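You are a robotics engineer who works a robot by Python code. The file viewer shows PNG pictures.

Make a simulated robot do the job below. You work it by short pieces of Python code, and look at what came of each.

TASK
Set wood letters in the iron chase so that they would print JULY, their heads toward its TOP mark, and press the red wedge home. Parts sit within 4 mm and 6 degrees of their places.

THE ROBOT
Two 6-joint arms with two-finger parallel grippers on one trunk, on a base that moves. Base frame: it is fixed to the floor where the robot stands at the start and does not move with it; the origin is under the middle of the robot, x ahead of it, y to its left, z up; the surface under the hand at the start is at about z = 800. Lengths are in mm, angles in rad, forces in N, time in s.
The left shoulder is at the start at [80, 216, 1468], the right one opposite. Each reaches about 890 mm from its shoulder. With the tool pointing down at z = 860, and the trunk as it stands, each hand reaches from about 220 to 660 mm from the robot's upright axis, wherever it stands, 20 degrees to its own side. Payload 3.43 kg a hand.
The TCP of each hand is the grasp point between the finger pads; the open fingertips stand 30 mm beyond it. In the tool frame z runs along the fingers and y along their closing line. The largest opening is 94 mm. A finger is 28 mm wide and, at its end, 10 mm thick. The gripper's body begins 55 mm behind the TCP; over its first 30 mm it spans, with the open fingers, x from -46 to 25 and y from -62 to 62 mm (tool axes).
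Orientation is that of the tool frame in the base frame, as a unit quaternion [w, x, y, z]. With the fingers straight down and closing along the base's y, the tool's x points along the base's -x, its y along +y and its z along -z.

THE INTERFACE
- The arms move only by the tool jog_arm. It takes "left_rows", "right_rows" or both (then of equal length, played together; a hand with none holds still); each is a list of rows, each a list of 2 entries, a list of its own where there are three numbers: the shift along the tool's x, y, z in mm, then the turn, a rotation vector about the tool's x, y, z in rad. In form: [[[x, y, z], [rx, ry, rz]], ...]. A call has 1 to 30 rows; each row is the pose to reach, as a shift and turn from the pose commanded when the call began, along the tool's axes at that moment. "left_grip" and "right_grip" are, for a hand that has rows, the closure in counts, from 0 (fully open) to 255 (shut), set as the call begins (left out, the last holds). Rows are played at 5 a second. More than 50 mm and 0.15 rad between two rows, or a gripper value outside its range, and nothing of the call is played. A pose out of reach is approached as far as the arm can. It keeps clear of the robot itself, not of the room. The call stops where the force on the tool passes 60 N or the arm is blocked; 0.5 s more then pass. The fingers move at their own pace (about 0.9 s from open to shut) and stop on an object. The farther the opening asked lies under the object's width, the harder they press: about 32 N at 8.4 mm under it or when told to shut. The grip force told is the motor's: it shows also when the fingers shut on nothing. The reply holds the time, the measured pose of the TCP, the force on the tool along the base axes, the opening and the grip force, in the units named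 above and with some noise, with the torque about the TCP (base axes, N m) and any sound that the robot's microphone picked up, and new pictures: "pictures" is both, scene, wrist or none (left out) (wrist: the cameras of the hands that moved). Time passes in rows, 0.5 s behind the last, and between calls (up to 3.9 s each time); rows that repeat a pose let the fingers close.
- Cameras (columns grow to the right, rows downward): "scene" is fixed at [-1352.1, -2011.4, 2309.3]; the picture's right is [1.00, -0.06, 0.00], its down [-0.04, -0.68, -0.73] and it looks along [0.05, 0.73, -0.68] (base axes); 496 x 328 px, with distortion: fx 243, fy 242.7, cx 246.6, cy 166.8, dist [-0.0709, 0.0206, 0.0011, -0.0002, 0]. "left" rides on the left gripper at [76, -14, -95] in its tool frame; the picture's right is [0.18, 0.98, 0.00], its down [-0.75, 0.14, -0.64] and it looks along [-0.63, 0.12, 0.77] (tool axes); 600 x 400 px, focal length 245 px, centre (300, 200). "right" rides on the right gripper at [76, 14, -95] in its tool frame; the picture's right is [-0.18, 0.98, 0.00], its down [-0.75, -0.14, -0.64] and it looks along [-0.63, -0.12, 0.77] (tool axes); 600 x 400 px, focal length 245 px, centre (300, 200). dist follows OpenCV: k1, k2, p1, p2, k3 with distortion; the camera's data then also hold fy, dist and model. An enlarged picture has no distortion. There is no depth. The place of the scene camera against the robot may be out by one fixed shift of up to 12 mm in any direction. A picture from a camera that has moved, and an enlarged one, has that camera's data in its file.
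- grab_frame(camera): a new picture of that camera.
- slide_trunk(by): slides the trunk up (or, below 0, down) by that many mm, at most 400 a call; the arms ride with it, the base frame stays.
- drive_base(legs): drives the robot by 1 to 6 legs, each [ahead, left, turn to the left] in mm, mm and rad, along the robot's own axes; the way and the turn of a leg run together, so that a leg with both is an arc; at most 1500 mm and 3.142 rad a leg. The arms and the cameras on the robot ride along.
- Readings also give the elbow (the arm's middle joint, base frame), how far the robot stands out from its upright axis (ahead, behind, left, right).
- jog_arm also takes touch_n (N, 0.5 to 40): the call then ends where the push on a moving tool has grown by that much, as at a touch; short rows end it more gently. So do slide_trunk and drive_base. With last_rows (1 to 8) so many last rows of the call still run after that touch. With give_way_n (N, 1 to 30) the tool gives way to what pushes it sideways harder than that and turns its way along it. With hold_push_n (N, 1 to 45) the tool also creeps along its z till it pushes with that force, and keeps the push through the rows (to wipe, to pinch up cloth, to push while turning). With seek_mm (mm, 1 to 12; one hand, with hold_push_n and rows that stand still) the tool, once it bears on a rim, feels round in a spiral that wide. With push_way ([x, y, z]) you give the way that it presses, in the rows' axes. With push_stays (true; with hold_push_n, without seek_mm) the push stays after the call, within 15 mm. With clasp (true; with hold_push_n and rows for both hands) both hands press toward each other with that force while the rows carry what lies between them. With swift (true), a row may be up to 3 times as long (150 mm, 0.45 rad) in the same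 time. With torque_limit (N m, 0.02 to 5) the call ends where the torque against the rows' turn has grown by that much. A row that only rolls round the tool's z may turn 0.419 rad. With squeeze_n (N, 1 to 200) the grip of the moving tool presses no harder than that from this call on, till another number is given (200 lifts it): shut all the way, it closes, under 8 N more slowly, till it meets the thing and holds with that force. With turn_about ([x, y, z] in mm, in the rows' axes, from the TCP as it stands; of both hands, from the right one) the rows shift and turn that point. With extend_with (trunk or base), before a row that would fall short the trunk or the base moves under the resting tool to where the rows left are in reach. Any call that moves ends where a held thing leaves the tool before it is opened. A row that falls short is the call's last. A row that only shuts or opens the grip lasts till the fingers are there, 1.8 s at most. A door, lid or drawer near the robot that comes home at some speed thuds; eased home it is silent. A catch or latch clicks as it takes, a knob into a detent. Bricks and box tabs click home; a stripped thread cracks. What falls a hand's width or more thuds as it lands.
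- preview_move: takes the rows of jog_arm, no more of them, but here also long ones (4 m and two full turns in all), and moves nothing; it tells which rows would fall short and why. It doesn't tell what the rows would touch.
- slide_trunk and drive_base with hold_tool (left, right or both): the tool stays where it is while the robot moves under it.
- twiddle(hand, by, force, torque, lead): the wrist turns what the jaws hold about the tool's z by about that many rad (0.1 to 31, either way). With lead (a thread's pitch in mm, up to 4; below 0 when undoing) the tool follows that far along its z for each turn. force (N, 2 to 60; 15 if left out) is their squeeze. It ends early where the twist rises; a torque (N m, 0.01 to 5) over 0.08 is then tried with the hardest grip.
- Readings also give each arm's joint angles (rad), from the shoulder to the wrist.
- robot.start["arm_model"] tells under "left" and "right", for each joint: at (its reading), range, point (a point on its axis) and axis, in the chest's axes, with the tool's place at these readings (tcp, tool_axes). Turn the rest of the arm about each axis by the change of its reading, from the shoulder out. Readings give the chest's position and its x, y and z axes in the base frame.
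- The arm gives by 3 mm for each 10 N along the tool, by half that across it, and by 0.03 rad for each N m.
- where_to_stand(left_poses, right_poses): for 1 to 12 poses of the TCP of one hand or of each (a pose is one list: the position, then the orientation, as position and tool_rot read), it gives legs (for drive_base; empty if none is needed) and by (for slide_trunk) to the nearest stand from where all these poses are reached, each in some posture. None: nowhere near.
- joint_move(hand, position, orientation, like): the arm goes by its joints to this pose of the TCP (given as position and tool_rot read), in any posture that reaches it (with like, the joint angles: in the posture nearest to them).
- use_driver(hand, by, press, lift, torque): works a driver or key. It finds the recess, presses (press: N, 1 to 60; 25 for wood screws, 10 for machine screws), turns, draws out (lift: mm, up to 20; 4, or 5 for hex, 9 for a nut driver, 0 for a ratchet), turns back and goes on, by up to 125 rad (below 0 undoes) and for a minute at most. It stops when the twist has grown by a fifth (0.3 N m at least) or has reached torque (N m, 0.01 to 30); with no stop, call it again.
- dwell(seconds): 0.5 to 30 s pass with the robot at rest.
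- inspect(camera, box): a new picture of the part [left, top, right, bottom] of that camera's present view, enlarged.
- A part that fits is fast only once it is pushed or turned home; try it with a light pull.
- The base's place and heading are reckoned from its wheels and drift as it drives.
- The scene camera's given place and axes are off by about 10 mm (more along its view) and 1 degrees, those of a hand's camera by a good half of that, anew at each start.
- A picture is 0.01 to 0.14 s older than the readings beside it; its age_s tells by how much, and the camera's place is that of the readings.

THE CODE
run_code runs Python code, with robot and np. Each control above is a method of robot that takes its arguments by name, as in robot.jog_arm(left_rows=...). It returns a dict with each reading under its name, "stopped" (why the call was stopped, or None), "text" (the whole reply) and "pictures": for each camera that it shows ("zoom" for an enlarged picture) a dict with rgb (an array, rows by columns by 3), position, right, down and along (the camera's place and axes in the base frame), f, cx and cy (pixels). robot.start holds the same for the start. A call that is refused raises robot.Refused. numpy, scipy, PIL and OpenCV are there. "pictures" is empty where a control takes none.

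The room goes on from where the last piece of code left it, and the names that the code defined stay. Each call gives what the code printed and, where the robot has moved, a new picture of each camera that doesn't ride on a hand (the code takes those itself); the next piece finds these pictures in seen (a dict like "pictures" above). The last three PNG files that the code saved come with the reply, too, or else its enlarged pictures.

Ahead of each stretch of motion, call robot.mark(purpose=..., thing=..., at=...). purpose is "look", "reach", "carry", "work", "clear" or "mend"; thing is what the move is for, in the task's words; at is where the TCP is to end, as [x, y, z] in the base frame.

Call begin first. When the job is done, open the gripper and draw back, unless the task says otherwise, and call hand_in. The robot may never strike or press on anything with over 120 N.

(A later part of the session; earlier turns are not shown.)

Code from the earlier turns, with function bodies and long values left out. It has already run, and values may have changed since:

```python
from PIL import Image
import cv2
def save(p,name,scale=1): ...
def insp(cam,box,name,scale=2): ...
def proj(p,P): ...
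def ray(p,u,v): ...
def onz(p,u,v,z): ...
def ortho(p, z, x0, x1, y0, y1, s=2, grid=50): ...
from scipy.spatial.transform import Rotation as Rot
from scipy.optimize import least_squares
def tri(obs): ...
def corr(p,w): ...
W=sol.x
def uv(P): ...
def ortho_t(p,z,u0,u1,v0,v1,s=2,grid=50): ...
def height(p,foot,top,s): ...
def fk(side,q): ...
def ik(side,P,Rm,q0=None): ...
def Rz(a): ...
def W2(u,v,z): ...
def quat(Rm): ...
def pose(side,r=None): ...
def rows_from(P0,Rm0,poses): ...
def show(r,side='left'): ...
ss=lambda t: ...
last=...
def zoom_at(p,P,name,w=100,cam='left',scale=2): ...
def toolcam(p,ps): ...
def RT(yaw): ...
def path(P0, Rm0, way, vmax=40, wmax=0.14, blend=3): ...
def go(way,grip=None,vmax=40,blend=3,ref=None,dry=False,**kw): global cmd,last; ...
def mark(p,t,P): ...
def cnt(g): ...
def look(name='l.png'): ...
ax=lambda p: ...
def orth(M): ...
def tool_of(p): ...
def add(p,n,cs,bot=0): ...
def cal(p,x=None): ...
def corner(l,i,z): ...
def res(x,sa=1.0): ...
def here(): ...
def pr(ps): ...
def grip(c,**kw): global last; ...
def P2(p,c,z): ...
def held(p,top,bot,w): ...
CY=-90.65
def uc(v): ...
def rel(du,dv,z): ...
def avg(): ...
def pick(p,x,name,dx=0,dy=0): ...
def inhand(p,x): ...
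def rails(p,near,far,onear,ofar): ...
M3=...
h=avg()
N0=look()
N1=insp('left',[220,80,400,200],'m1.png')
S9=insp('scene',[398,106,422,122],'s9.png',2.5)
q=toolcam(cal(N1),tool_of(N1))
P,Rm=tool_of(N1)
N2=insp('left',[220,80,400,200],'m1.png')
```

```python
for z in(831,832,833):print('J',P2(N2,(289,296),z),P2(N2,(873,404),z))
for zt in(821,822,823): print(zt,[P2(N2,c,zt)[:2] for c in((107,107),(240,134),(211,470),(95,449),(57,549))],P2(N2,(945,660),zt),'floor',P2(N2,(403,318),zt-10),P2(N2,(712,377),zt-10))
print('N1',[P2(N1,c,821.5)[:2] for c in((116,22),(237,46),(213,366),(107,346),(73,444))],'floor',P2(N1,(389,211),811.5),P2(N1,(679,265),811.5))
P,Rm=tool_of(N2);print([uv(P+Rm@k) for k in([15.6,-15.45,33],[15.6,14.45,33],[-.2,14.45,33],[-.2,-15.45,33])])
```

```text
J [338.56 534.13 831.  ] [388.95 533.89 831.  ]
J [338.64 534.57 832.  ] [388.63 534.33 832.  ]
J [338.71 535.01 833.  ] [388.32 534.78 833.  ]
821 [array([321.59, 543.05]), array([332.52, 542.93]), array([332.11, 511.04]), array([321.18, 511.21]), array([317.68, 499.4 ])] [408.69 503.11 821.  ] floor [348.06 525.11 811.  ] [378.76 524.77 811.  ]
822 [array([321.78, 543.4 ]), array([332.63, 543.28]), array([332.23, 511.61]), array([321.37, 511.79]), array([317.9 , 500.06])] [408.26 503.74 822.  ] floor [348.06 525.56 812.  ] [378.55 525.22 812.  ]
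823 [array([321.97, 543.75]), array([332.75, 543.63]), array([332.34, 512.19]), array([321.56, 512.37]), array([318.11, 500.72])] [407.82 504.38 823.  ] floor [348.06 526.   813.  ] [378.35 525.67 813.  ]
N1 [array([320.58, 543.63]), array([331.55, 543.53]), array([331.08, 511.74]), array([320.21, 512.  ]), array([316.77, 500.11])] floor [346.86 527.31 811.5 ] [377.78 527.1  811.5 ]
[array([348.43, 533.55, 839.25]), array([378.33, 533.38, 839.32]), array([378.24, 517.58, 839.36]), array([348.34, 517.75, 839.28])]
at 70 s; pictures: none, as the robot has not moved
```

```python
h=here();b=uv(h[0])
mark('work','red wedge',rel(0,0,851))
go([(rel(0,0,850),h[1],2.5)],ref=h,blend=1,touch_n=10)
print(last['text'])
N3=insp('left',[220,90,400,210],'m1.png');pr(tool_of(N3))
```

```text
t 72.0 stop stopped in row 10 (left hand): the force on the tool changed by as much as was asked; the commanded pose now lies on the row's line, as far along as the tool got | uvz [363.03 518.48 858.5 ] yaw,tilts [-90.34  -0.2   -0.12] F [ 0.31 -1.78  2.2 ] T [-0.02  0.07  0.  ] gap 29.1 32.0 chest [97.4, 11.2, 1468.2] 
clock: 72.0
left_position: [570.8, 273.5, 858.5]
left_tool_rot: [0.002, 0.865, 0.502, 0.0]
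left_wrist_force: [-0.6, -1.7, 2.2]
left_wrist_torque: [0.02, 0.07, 0.0]
left_finger_gap: 29.1
left_grasp_force: 32.0
left_joint angles: [0.871, -0.096, 0.0, 1.658, 0.003, -1.562, -2.454]
left_elbow: [274.7, 164.3, 1103.6]
right_position: [407.4, -574.2, 1092.5]
right_tool_rot: [0.085, 0.377, 0.922, -0.037]
right_wrist_force: [-0.9, 0.2, 0.1]
right_wrist_torque: [0.02, -0.02, -0.01]
right_finger_gap: 93.7
right_grasp_force: 0.0
right_joint angles: [0.297, 0.403, 0.0, 1.758, 0.002, -1.972, -0.03]
right_elbow: [184.5, -342.1, 1147.4]
left joints allow a turn about the tool's z of: [0.524, -5.411]
trunk travel left (down, up): [-799.0, 41.0]
robot x, y, heading: [97.9, 12.6, -0.506]
stands out: [595.0, 404.0, 564.0, 425.0]
chest position: [97.4, 11.2, 1468.2]
chest axes: [[0.8734, -0.4869, -0.0002], [0.4869, 0.8734, 0.0002], [0.0001, -0.0003, 1.0]]
stopped in row 10 (left hand): the force on the tool changed by as much as was asked; the commanded pose now lies on the row's line, as far along as the tool got
tool [361.82 519.19 857.52] [-90.49  -0.11   0.01]
at 72 s; pictures: scene, m1.png
```

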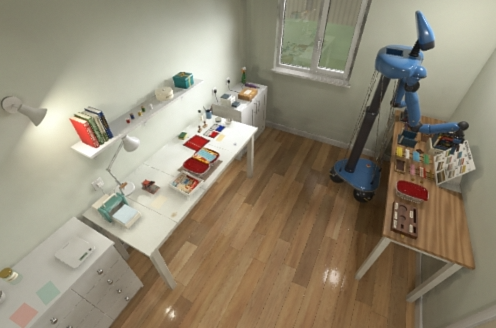

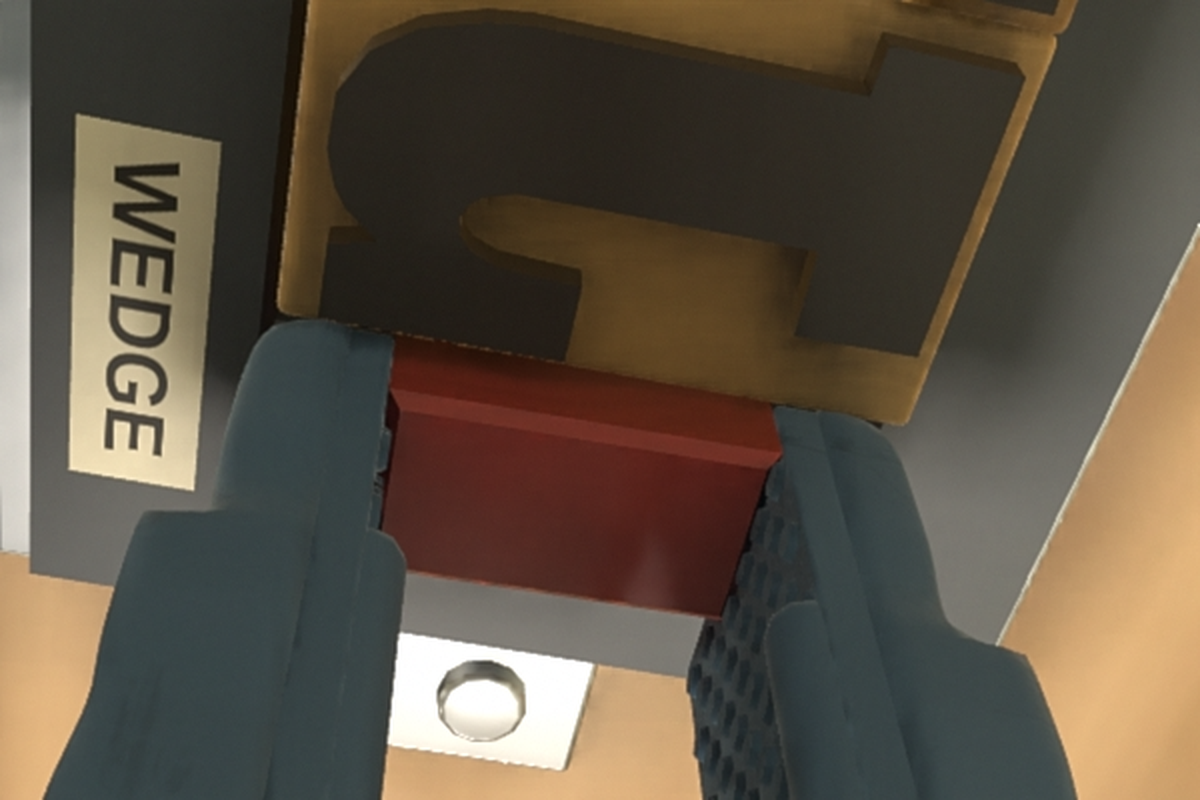

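```python
Z=[[0,0,0],[0,0,0]]
last=robot.jog_arm(left_rows=[Z]*5,hold_push_n=28);show(last);print(last['text'])
N4=insp('left',[220,90,400,210],'m1.png');pr(tool_of(N4))
```

```text
t 73.4 stop None | uvz [364.59 518.56 851.1 ] yaw,tilts [-90.19  -0.57   0.06] F [ 0.36 -3.7  13.8 ] T [-0.01 -0.06  0.07] gap 29.1 31.7 chest [98.2, 11.4, 1467.7] 
clock: 73.4
left_position: [572.2, 272.8, 851.1]
left_tool_rot: [0.004, 0.864, 0.503, 0.003]
left_wrist_force: [-1.5, -3.4, 13.8]
left_mean force: [-1.9, -2.13, 17.99]
left_wrist_torque: [-0.04, -0.05, 0.07]
left_finger_gap: 29.1
left_grasp_force: 31.7
left_joint angles: [0.871, -0.096, 0.0, 1.634, 0.007, -1.531, -2.452]
left_elbow: [274.6, 162.3, 1104.2]
right_position: [409.7, -574.6, 1093.5]
right_tool_rot: [0.085, 0.377, 0.922, -0.037]
right_wrist_force: [-0.5, -0.3, -1.0]
right_mean force: [-0.04, -0.01, -0.11]
right_wrist_torque: [0.01, 0.01, 0.03]
right_finger_gap: 93.7
right_grasp_force: 0.1
right_joint angles: [0.297, 0.403, 0.0, 1.758, 0.002, -1.972, -0.03]
right_elbow: [184.5, -342.1, 1147.4]
left joints allow a turn about the tool's z of: [0.524, -5.411]
trunk travel left (down, up): [-799.0, 41.0]
robot x, y, heading: [97.9, 12.5, -0.506]
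stands out: [595.0, 404.0, 562.0, 426.0]
chest position: [98.2, 11.4, 1467.7]
chest axes: [[0.8733, -0.4871, -0.0003], [0.4871, 0.8733, 0.0011], [-0.0003, -0.0011, 1.0]]
heard: snap
tool [363.51 518.03 850.44] [-90.26  -0.49  -0.02]
at 73 s; pictures: scene, m1.png
```

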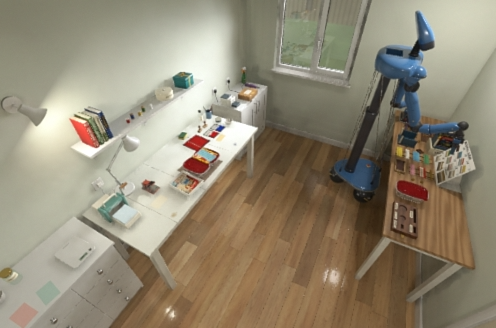

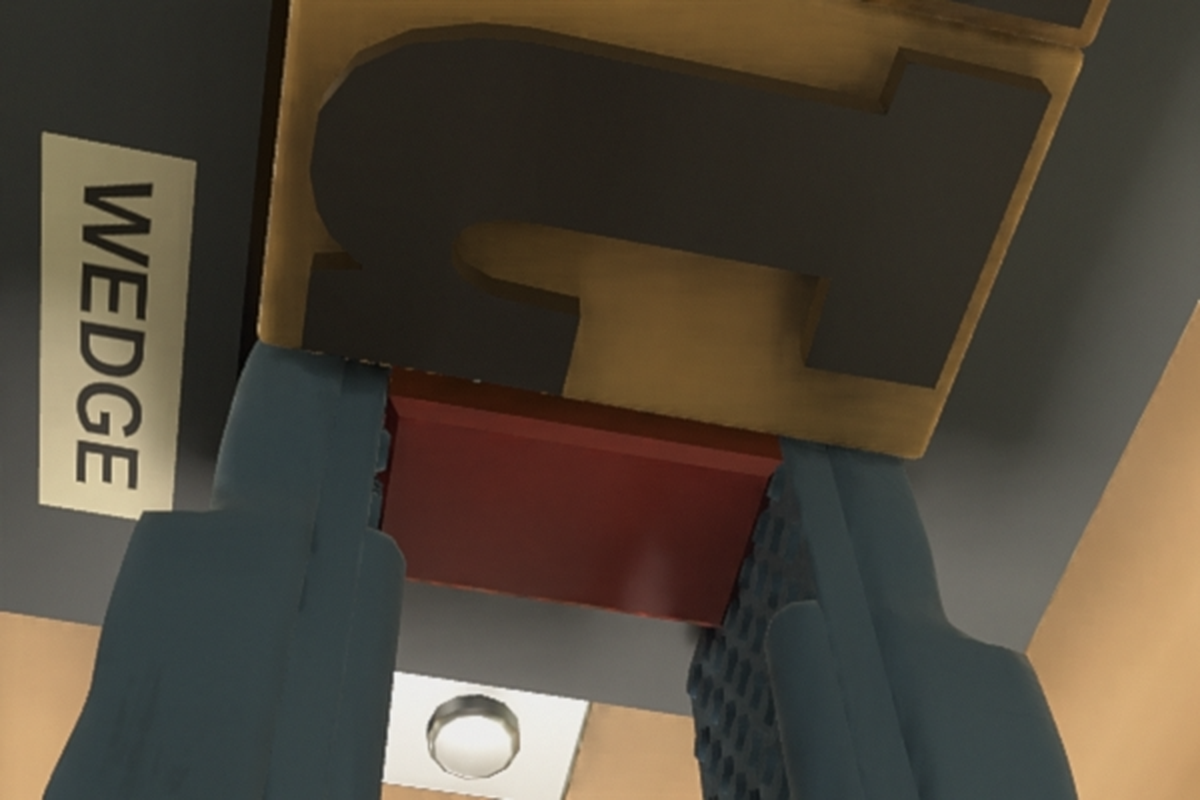

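```python
last=robot.dwell(seconds=0.5);show(last);f=last['left_mean force'][2];print(last['left_mean force'])
up=float(np.clip((f+5)*0.3,1.5,6));print(up)
mark('work','red wedge',pose('left')[0])
last=robot.jog_arm(left_rows=[[[0,0,-up*k],[0,0,0]] for k in(.4,.8,1,1,1)]);show(last);print(last.get('left_mean force'),[l for l in last['text'].split('\n') if 'heard' in l])
N5=insp('left',[220,90,400,210],'m1.png');pr(tool_of(N5))
```

```text
t 73.9 stop None | uvz [364.54 518.65 851.1 ] yaw,tilts [-90.19  -0.63   0.16] F [ 0.98 -3.58 12.2 ] T [-0.02 -0.01  0.05] gap 29.0 32.6 chest [96.5, 10.8, 1467.1] 
[-0.48, -4.35, 12.69]
5.3069999999999995
t 75.0 stop None | uvz [364.63 518.7  851.1 ] yaw,tilts [-90.6   -0.45  -0.13] F [ 3.44 -2.65 -2.2 ] T [ 0.01 -0.04 -0.09] gap 29.1 32.2 chest [98.0, 12.1, 1467.9] 
[1.67, -4.34, -1.02] []
tool [363.06 518.79 850.62] [-90.61  -0.28  -0.12]
at 75 s; pictures: scene, m1.png
```

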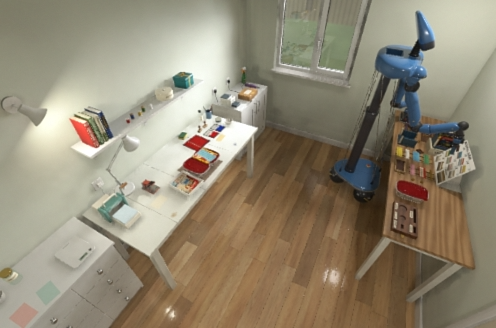

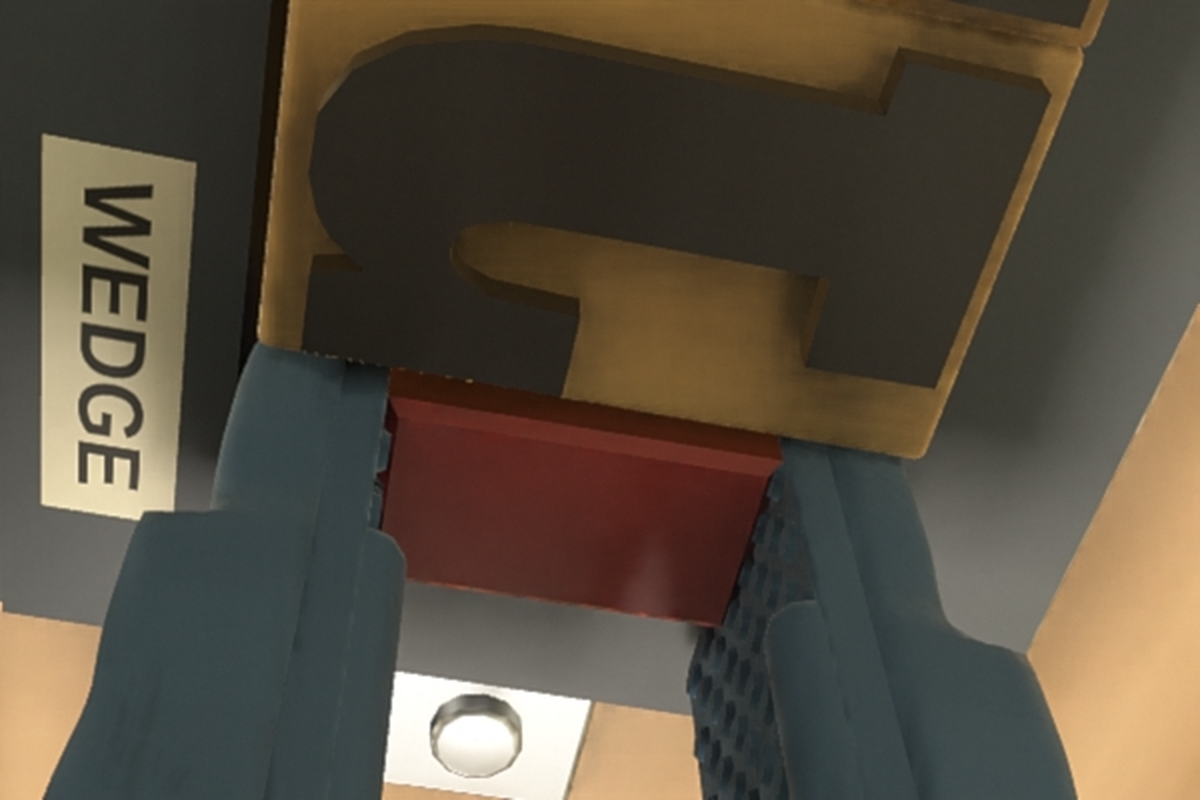

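```python
last=robot.jog_arm(left_rows=[[[-1.0*k,1.0*k,-1.8*k],[0,0,0]] for k in(.6,1,1,1)]);show(last);print(last.get('left_mean force'),[l for l in last['text'].split('\n') if 'heard' in l])
N6=insp('left',[220,90,400,210],'m1.png');pr(tool_of(N6))
q=toolcam(cal(N6),tool_of(N6))
for n,a,b_,w in(('J',(256,343),(925,462),50.2),('wedge',(388,392),(783,460),29.9)):
    zs=np.arange(10,30,.1);e=[abs(np.linalg.norm(onz(q,a[0]/2,a[1]/2,z)-onz(q,b_[0]/2,b_[1]/2,z))-w) for z in zs];z=zs[np.argmin(e)];print(n,z,onz(q,a[0]/2,a[1]/2,z))
```

```text
t 75.9 stop None | uvz [364.17 518.09 851.7 ] yaw,tilts [-90.34  -0.2   -0.12] F [ 0.58 -0.02  0.4 ] T [0. 0. 0.] gap 29.1 32.3 chest [97.5, 13.3, 1467.3] 
[-0.4, -0.5, 0.02] ['heard: pop']
tool [363.26 517.65 853.83] [-90.41  -0.26  -0.13]
J 18.59999999999997 [ 17.26 -25.17  18.6 ]
wedge 18.59999999999997 [ 15.23 -15.39  18.6 ]
at 76 s; pictures: scene, m1.png
```

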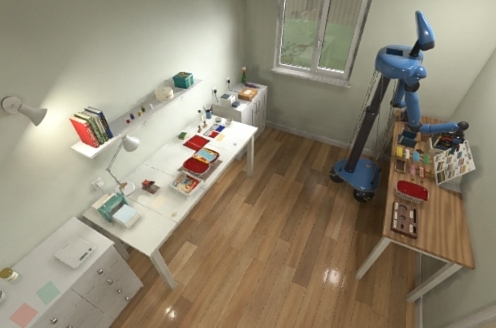

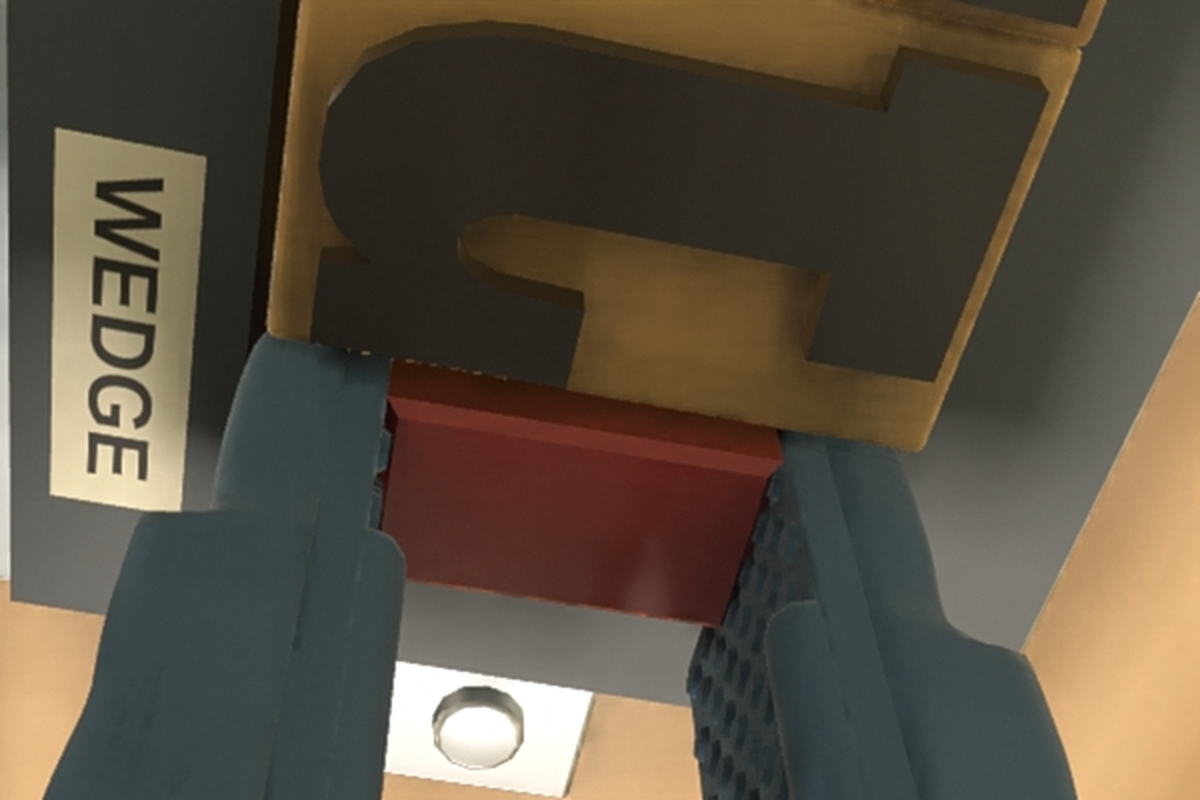

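```python
def depth(p,n,a,b_,w):
    q=toolcam(cal(p),tool_of(p));zs=np.arange(10,60,.05);e=[abs(np.linalg.norm(onz(q,a[0]/2,a[1]/2,z)-onz(q,b_[0]/2,b_[1]/2,z))-w) for z in zs];z=zs[np.argmin(e)];print(n,onz(q,a[0]/2,a[1]/2,z),onz(q,b_[0]/2,b_[1]/2,z))
depth(N6,'J',(266,335),(927,453),50.2);depth(N6,'label',(56,127),(51,494),31.65);depth(N5,'label',(43,133),(41,504),31.65)
mark('mend','red wedge',pose('left')[0]+[0,0,2])
last=robot.jog_arm(left_rows=[Z,Z,[[0,0,-1],[0,0,0]],[[0,0,-2],[0,0,0]]],left_grip=cnt(35));show(last);print([l for l in last['text'].split('\n') if 'heard' in l])
N7=insp('left',[220,90,400,210],'m1.png');pr(tool_of(N7))
```

```text
J [ 17.14 -24.66  20.3 ] [17.16 25.55 20.3 ]
label [ 25.19 -41.99  30.75] [ -6.45 -42.12  30.75]
label [ 25.38 -42.47  28.75] [ -6.27 -42.5   28.75]
t 77.3 stop None | uvz [364.2  517.42 854.6 ] yaw,tilts [-90.44  -0.2   -0.12] F [ 0.81 -1.03  0.1 ] T [ 0.01 -0.03 -0.02] gap 35.2 0.1 chest [97.5, 13.2, 1467.3] 
[]
tool [363.7  518.06 854.48] [-90.46  -0.17  -0.03]
at 77 s; pictures: scene, m1.png
```

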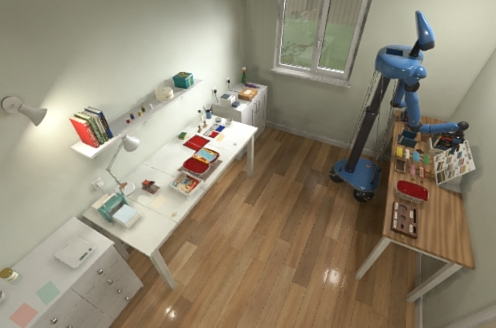

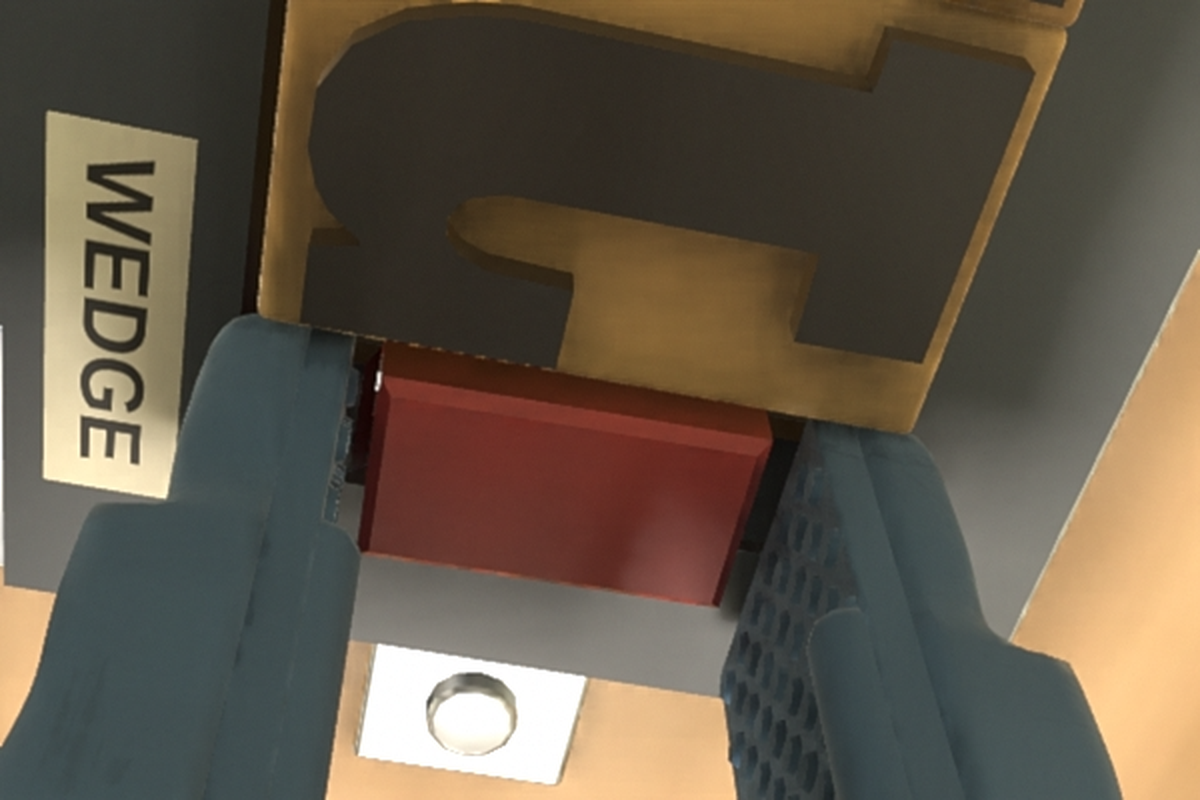

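```python
depth(N7,'J',(255,317),(912,435),50.2);depth(N7,'label',(47,109),(42,479),31.65);depth(N7,'wedge',(376,374),(774,439),29.9);depth(N7,'wedge far',(358,549),(719,607),29.9)
depth(N7,'wedge top',(386,392),(757,454),27.9);depth(N6,'wedge top',(398,409),(768,475),27.9)
N8=insp('left',[260,130,362,198],'m1.png')
```

```text
J [ 17.58 -25.71  21.9 ] [17.6  24.49 21.9 ]
label [ 26.15 -42.78  31.35] [ -5.5  -43.01  31.35]
wedge [ 16.26 -16.44  19.05] [16.72 13.45 19.05]
wedge far [ -0.53 -15.82  21.25] [-0.41 14.08 21.25]
wedge top [ 15.37 -15.53  18.3 ] [15.65 12.37 18.3 ]
wedge top [ 14.72 -14.49  17.3 ] [14.62 13.41 17.3 ]
at 77 s; pictures: m1.png
```

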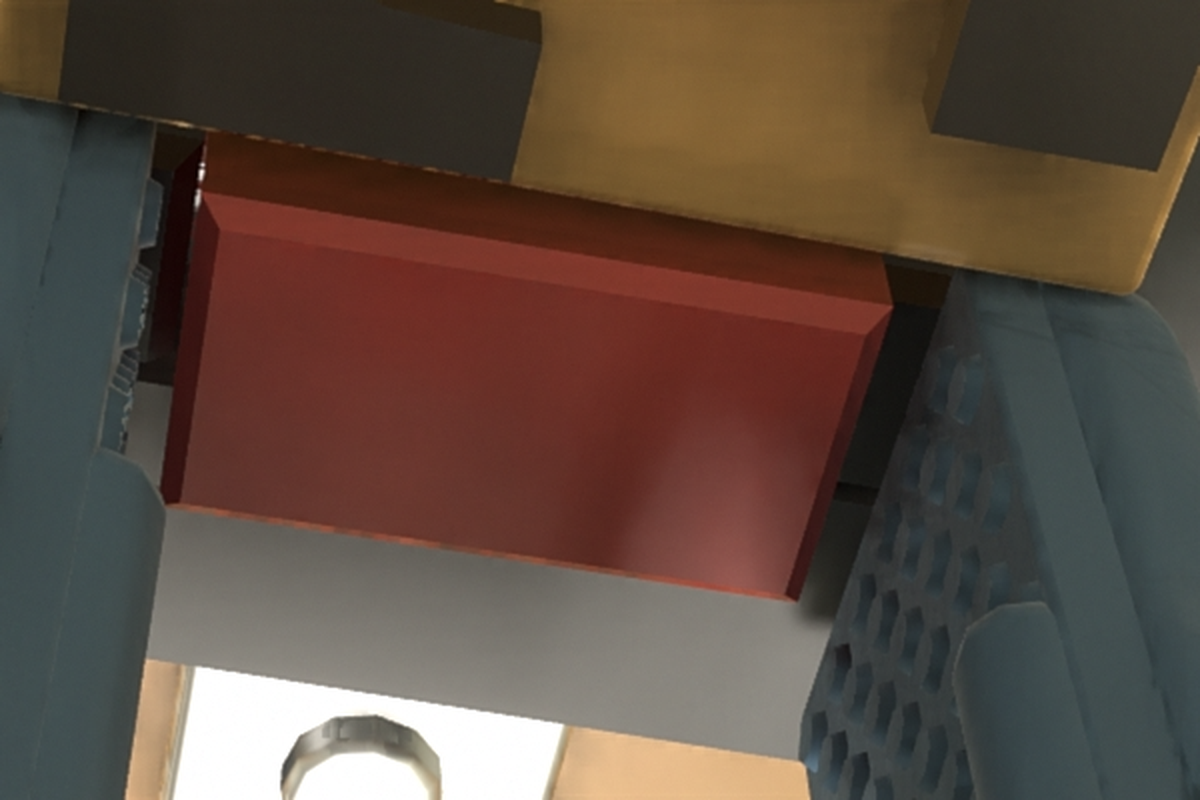

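```python
mark('mend','red wedge',pose('left')[0]+[0,0,17])
last=robot.jog_arm(left_rows=[[[0,-.4,-2.2],[0,0,0]],[[0,-.7,-4.2],[0,0,0]]]);show(last)
grip(255)
N9=insp('left',[220,90,400,210],'m0.png');pr(tool_of(N9))
if 27<last['left_finger_gap']<31:
    last=robot.jog_arm(left_rows=[[[0,0,-z],[0,0,0]] for z in(2,6,10,13)]);show(last);print([l for l in last['text'].split('\n') if 'heard' in l])
    N10=insp('left',[220,80,400,200],'m1.png');pr(tool_of(N10))
```

```text
t 78.0 stop None | uvz [361.84 517.93 859.5 ] yaw,tilts [-90.44  -0.2   -0.12] F [ 0.34  0.42 -1.  ] T [ 0.   -0.02 -0.03] gap 35.2 0.0 chest [97.4, 13.2, 1467.3] 
t 78.8 stop None | uvz [362.2  517.91 859.1 ] yaw,tilts [-90.44  -0.2   -0.12] F [1.14 0.41 0.5 ] T [-0.03 -0.04  0.  ] gap 28.9 31.8 chest [97.6, 13.2, 1467.3] 
tool [362.03 518.15 858.34] [-90.49  -0.24  -0.13]
t 79.9 stop None | uvz [363.86 519.65 871.8 ] yaw,tilts [-90.44  -0.14  -0.22] F [-0.18  0.93  0.4 ] T [-0.    0.01  0.01] gap 28.9 31.6 chest [97.4, 13.2, 1467.3] 
[]
tool [363.06 518.7  870.62] [-90.54  -0.17  -0.21]
at 80 s; pictures: scene, m0.png, m1.png
```

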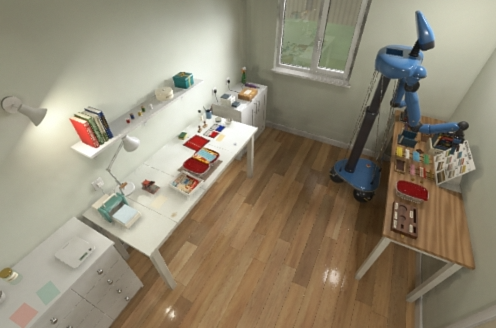

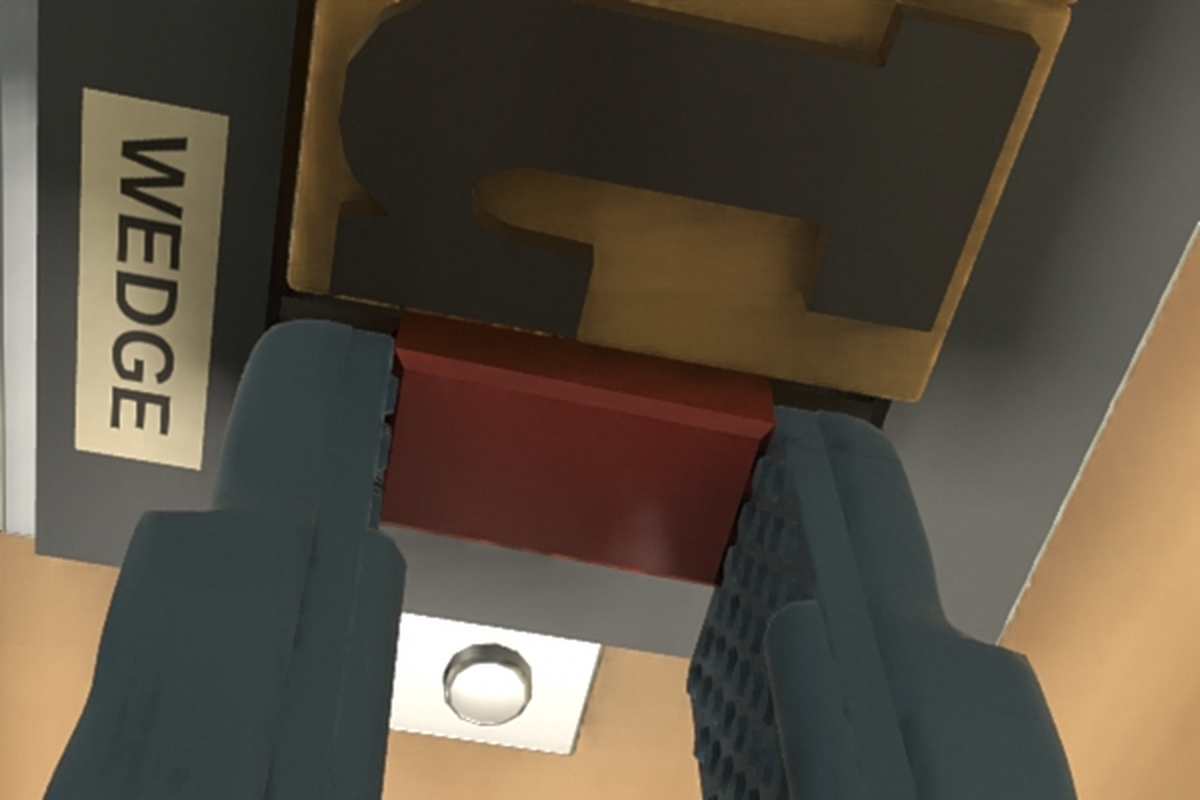

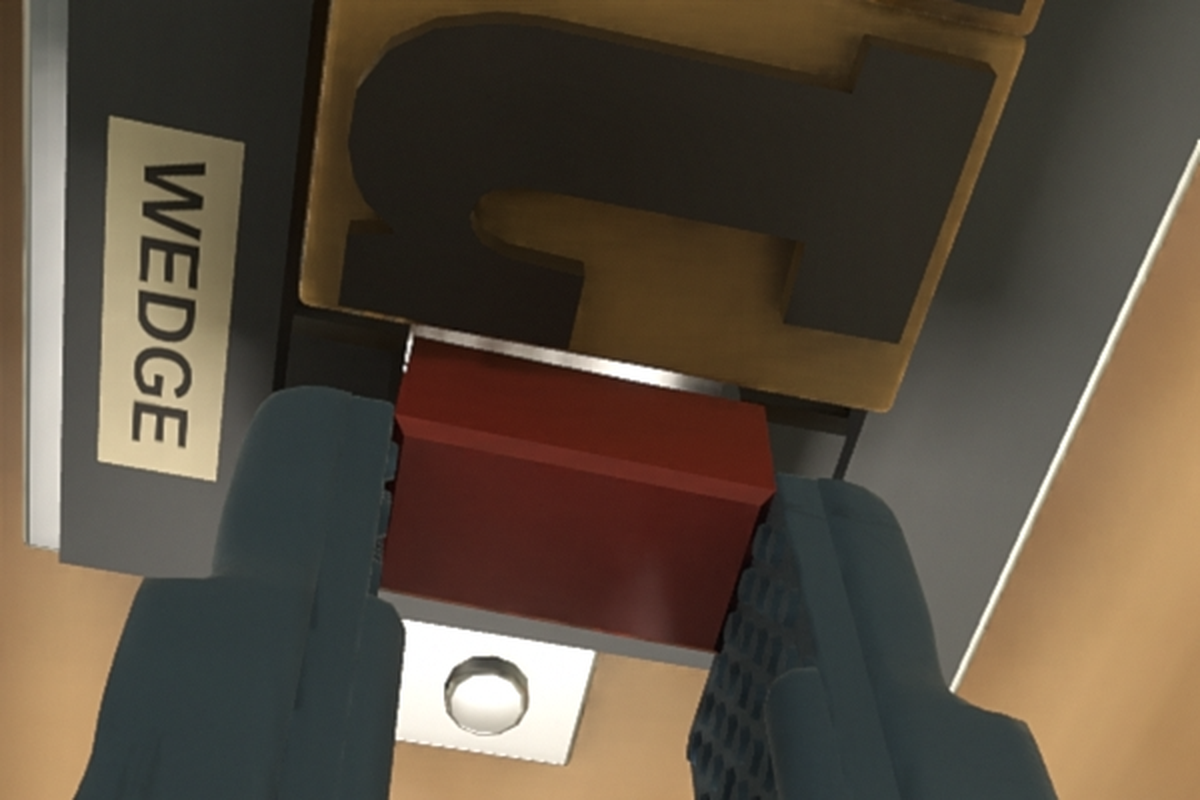

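```python
def wfit(p,top,bot):
    q=toolcam(cal(p),tool_of(p));S=[(1,-1),(1,1),(-1,1),(-1,-1)]
    def f(x):
        r=[]
        for cs,dz in((top,0),(bot,14)):
            for s,c in zip(S,cs):
                if c: r+=list(proj(q,x[:3]+Rot.from_rotvec(x[3:6]).apply([s[0]*7.9,s[1]*14.95,dz]))-np.array(c)/2)
        return np.r_[r,x[3:6]/.1]
    s=least_squares(f,[8,0,21,0,0,0]);print('wedge',s.x[:3],np.degrees(s.x[3:6]),'rms',np.sqrt(np.mean(s.fun**2)));return s.x
w0=wfit(N2,[(388,451),(783,521),(720,685),None],[(400,369),(762,432)])
w=wfit(N10,[(395,413),(776,493),(714,654),(378,592)],[(415,337),(765,406)])
depth(N10,'J',(297,304),(889,414),50.2);depth(N10,'label',(110,116),(98,459),31.65)
depth(N2,'J',(289,296),(873,404),50.2);depth(N2,'label',(107,107),(95,449),31.65)
print(w[:3]+Rot.from_rotvec(w[3:]).apply([0,0,19]),w0[:3]+Rot.from_rotvec(w0[3:]).apply([0,0,19]))
```

```text
wedge [ 7.34 -0.5  19.7 ] [0.39 0.46 0.25] rms 0.8083690774852792
wedge [ 6.88 -0.19 25.71] [-2.37  1.26 -0.08] rms 1.6240409828893698
J [ 16.81 -24.44  38.45] [16.86 25.76 38.45]
label [ 25.03 -41.74  49.1 ] [ -6.62 -41.91  49.1 ]
J [ 16.3  -25.32  40.85] [16.42 24.88 40.85]
label [ 25.21 -42.27  50.5 ] [ -6.43 -42.48  50.5 ]
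[ 7.3   0.59 44.69] [ 7.5  -0.63 38.7 ]
at 80 s; pictures: none, as the robot has not moved
```

```python
mark('work','red wedge',pose('left')[0]-[0,0,15])
rows=[[[.2*k,-.3*k,0],[0.02*k,0,0]] for k in(.6,1,1,1,1,1,1,1)]
last=robot.jog_arm(left_rows=rows,hold_push_n=36,turn_about=[7,0,45]);show(last);print(last.get('left_mean force'),[l for l in last['text'].split('\n') if 'heard' in l])
O1=insp('left',[220,90,400,210],'m1.png');pr(tool_of(O1))
```

```text
t 81.7 stop None | uvz [363.76 518.21 849.1 ] yaw,tilts [-90.34   0.14   0.21] F [-1.84 -5.29 31.  ] T [-0.13 -0.17  0.02] gap 28.9 31.9 chest [92.5, 9.6, 1467.4] 
[-1.65, -2.5, 17.8] ['heard: snap']
tool [363.85 518.35 847.96] [-90.36   0.18   0.14]
at 82 s; pictures: scene, m1.png
```

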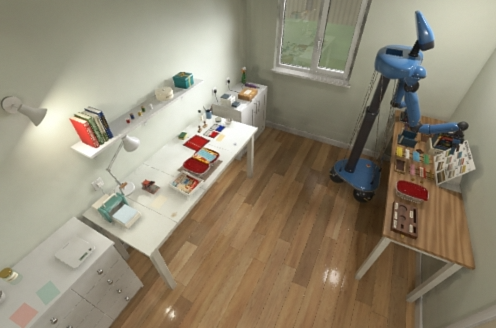

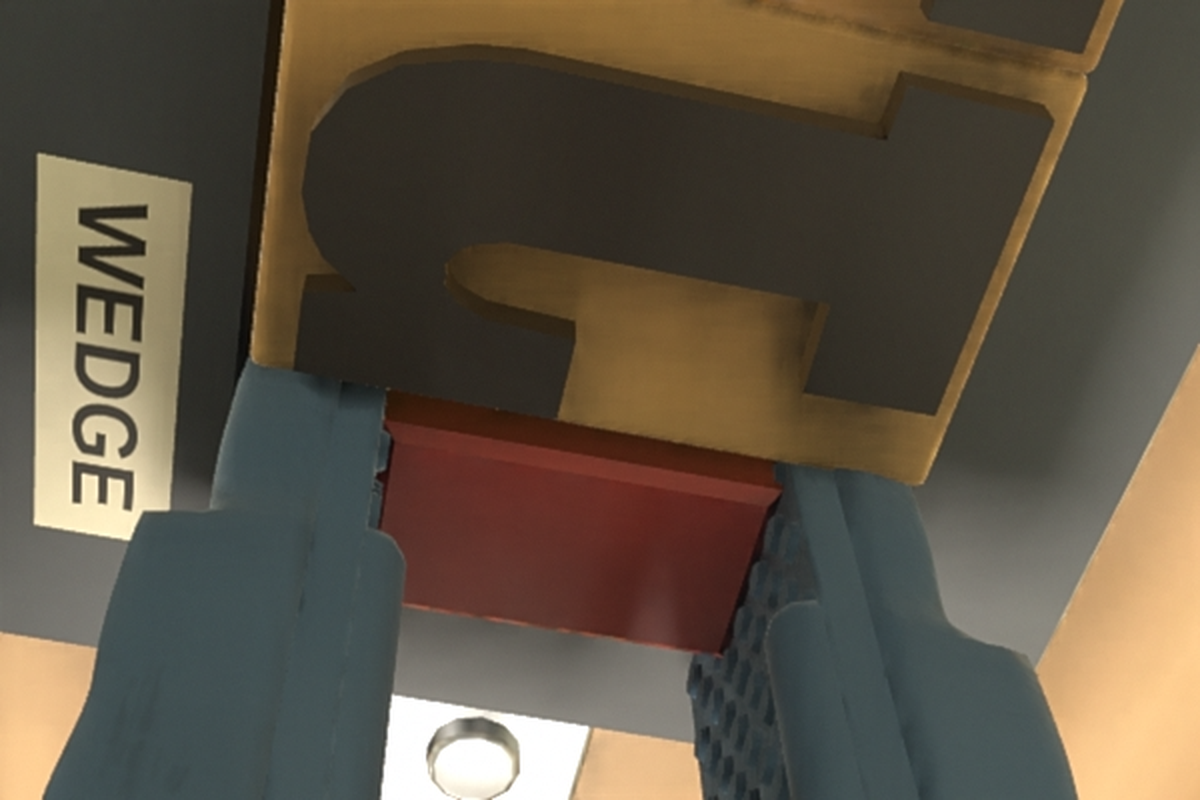

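```python
depth(O1,'J',(248,362),(924,488),50.2);depth(O1,'label',(38,152),(34,524),31.65);depth(O1,'wedge',(385,418),(783,488),29.9)
f=last['left_wrist_force'][2];up=f*0.3
last=robot.jog_arm(left_rows=[[[0,0,-up*k],[0,0,0]] for k in(.3,.7,1,1,1)]);show(last);print(last.get('left_mean force'),[l for l in last['text'].split('\n') if 'heard' in l])
O2=insp('left',[220,90,400,210],'m1.png');pr(tool_of(O2))
```

```text
J [ 16.92 -25.39  16.25] [16.39 24.81 16.25]
label [ 24.95 -42.25  26.3 ] [ -6.69 -42.51  26.3 ]
wedge [ 14.32 -15.32  16.4 ] [14.27 14.57 16.4 ]
t 82.8 stop None | uvz [363.76 518.21 849.1 ] yaw,tilts [-90.34   0.2    0.12] F [-1.83 -1.03  9.2 ] T [-0.02 -0.32 -0.02] gap 28.9 31.9 chest [96.8, 11.2, 1466.7] 
[-1.79, -0.23, 9.38] []
tool [363.82 518.34 847.97] [-90.37   0.22   0.06]
at 83 s; pictures: scene, m1.png
```

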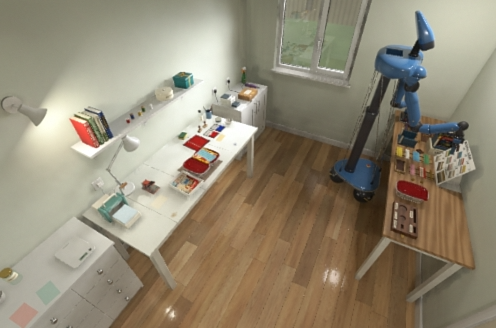

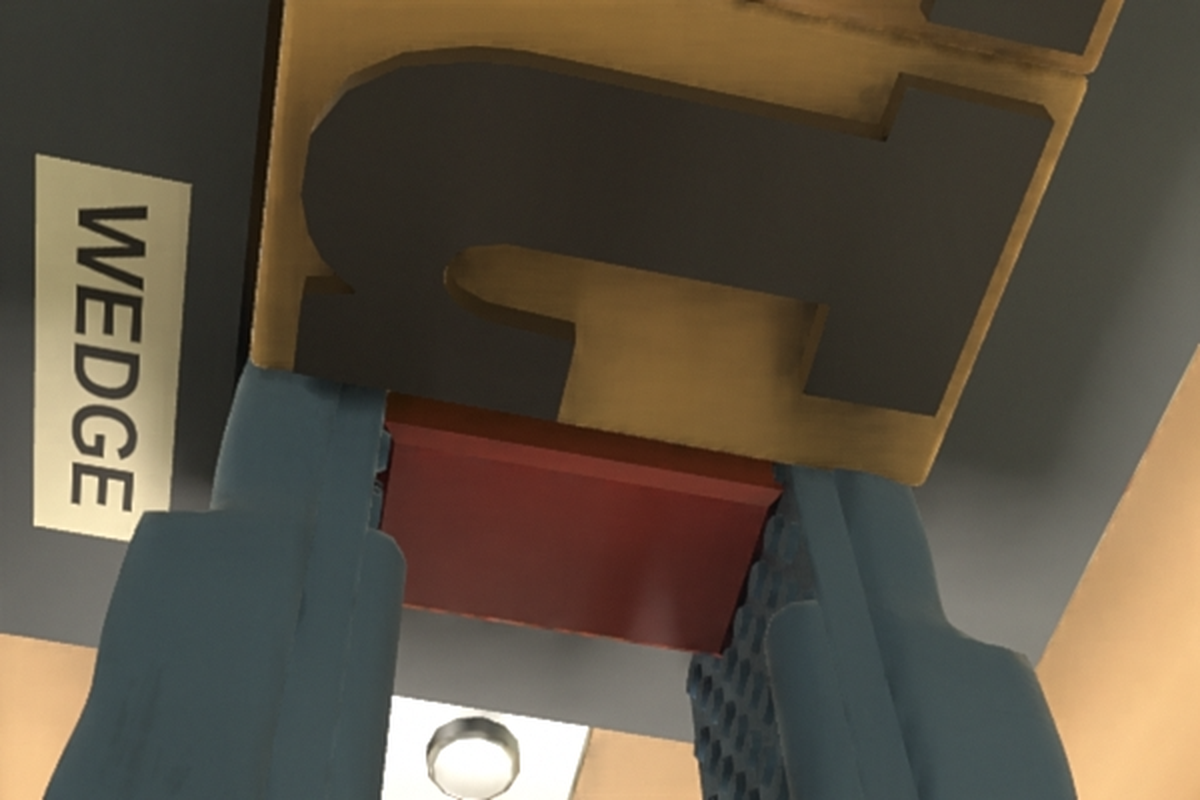

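```python
def heard(): return [l for l in last['text'].split('\n') if 'heard' in l]
last=robot.jog_arm(left_rows=[[[0,0,-5.2*k],[0,0,0]] for k in(.4,.8,1,1,1,1)]);show(last);print(last.get('left_mean force'),heard())
f=last['left_mean force'][2]
if not heard() and f>-6:
    up=min((f+6.5)/2.4,2.2)
    last=robot.jog_arm(left_rows=[[[0,0,-up*k],[0,0,0]] for k in(.6,1,1,1,1)]);show(last);print(up,last.get('left_mean force'),heard())
O3=insp('left',[220,90,400,210],'m1.png');pr(tool_of(O3))
```

```text
t 84.1 stop None | uvz [363.21 518.36 849.3 ] yaw,tilts [-90.34   0.78  -0.2 ] F [0.23 0.82 1.1 ] T [ 0.01 -0.03 -0.02] gap 28.8 32.0 chest [98.8, 12.7, 1467.8] 
[0.88, 0.67, -0.04] ['heard: pop']
tool [363.42 518.87 849.35] [-90.41   0.95  -0.05]
at 84 s; pictures: scene, m1.png
```

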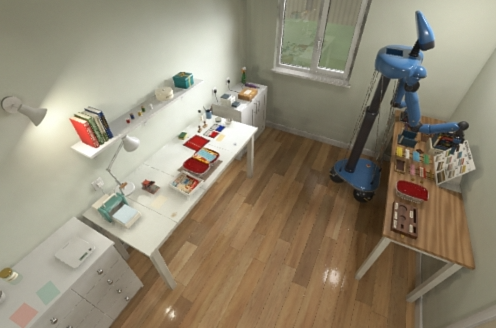

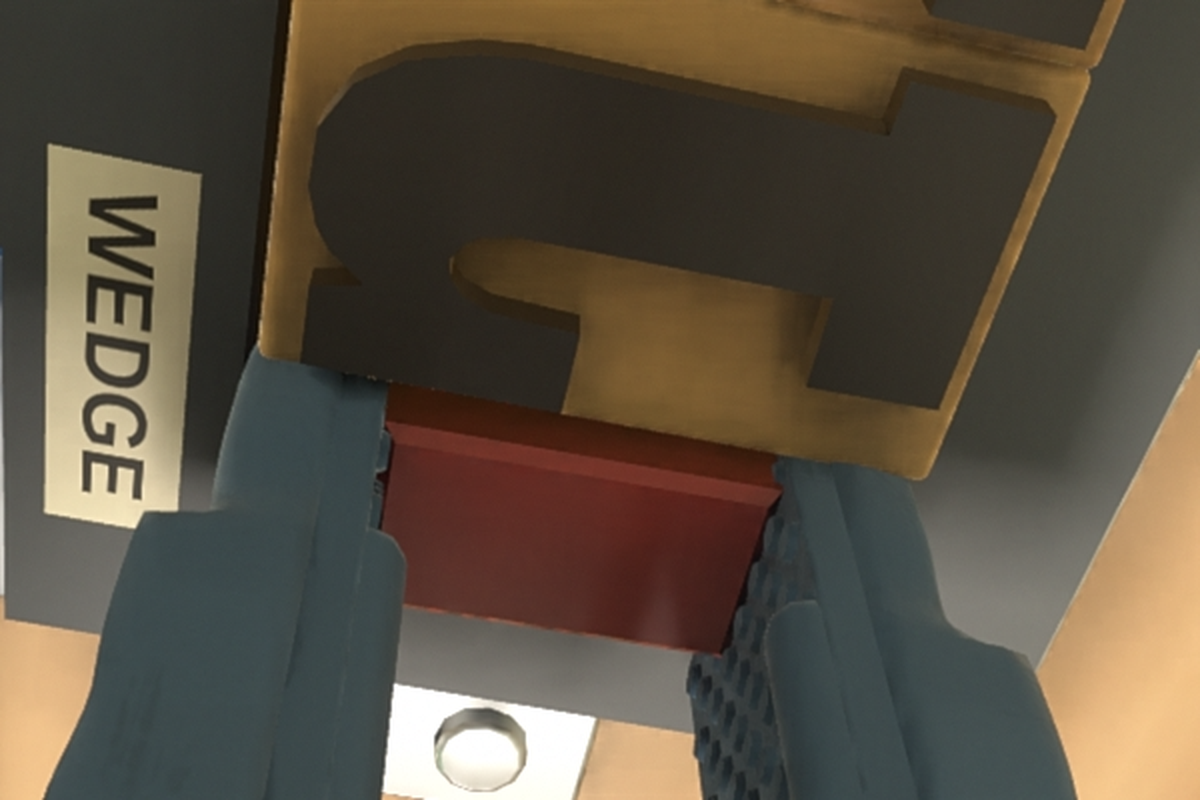

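```python
ims=[robot.inspect(camera='scene',box=[412,146,430,158])['pictures']['zoom'] for _ in range(3)]
a=np.mean([i['rgb'] for i in ims],0);a=(255*(a/255)**.6).astype(np.uint8);Image.fromarray(a).resize((992,648),Image.LANCZOS).save('s10.png')
s9=corr(S9,W);P,Rm=tool_of(N1)
off=np.array([275,604])/2.5-proj(s9,W2(326,527.7,821.5));print(off)
im=np.ascontiguousarray(np.array(Image.fromarray((255*(S9['rgb']/255)**.7).astype(np.uint8)).resize((496*6,S9['rgb'].shape[0]*6),Image.BICUBIC)));raw=im.copy()
for z,x,c in((19,-.2,(255,255,0)),(33,-.2,(0,255,255)),(40,4,(0,255,0))):
    pp=np.array([(proj(s9,P+Rm@[x,y,z])+off)*6 for y in(-15.45,14.45)]);cv2.polylines(im,[np.int32(pp)],False,c,1,cv2.LINE_AA)
Image.fromarray(np.hstack([raw[1000:1750,750:1400],im[1000:1750,750:1400]])).save('s9.png')
```

```text
[-5.74 -4.47]
at 84 s; pictures: s10.png, s9.png
```

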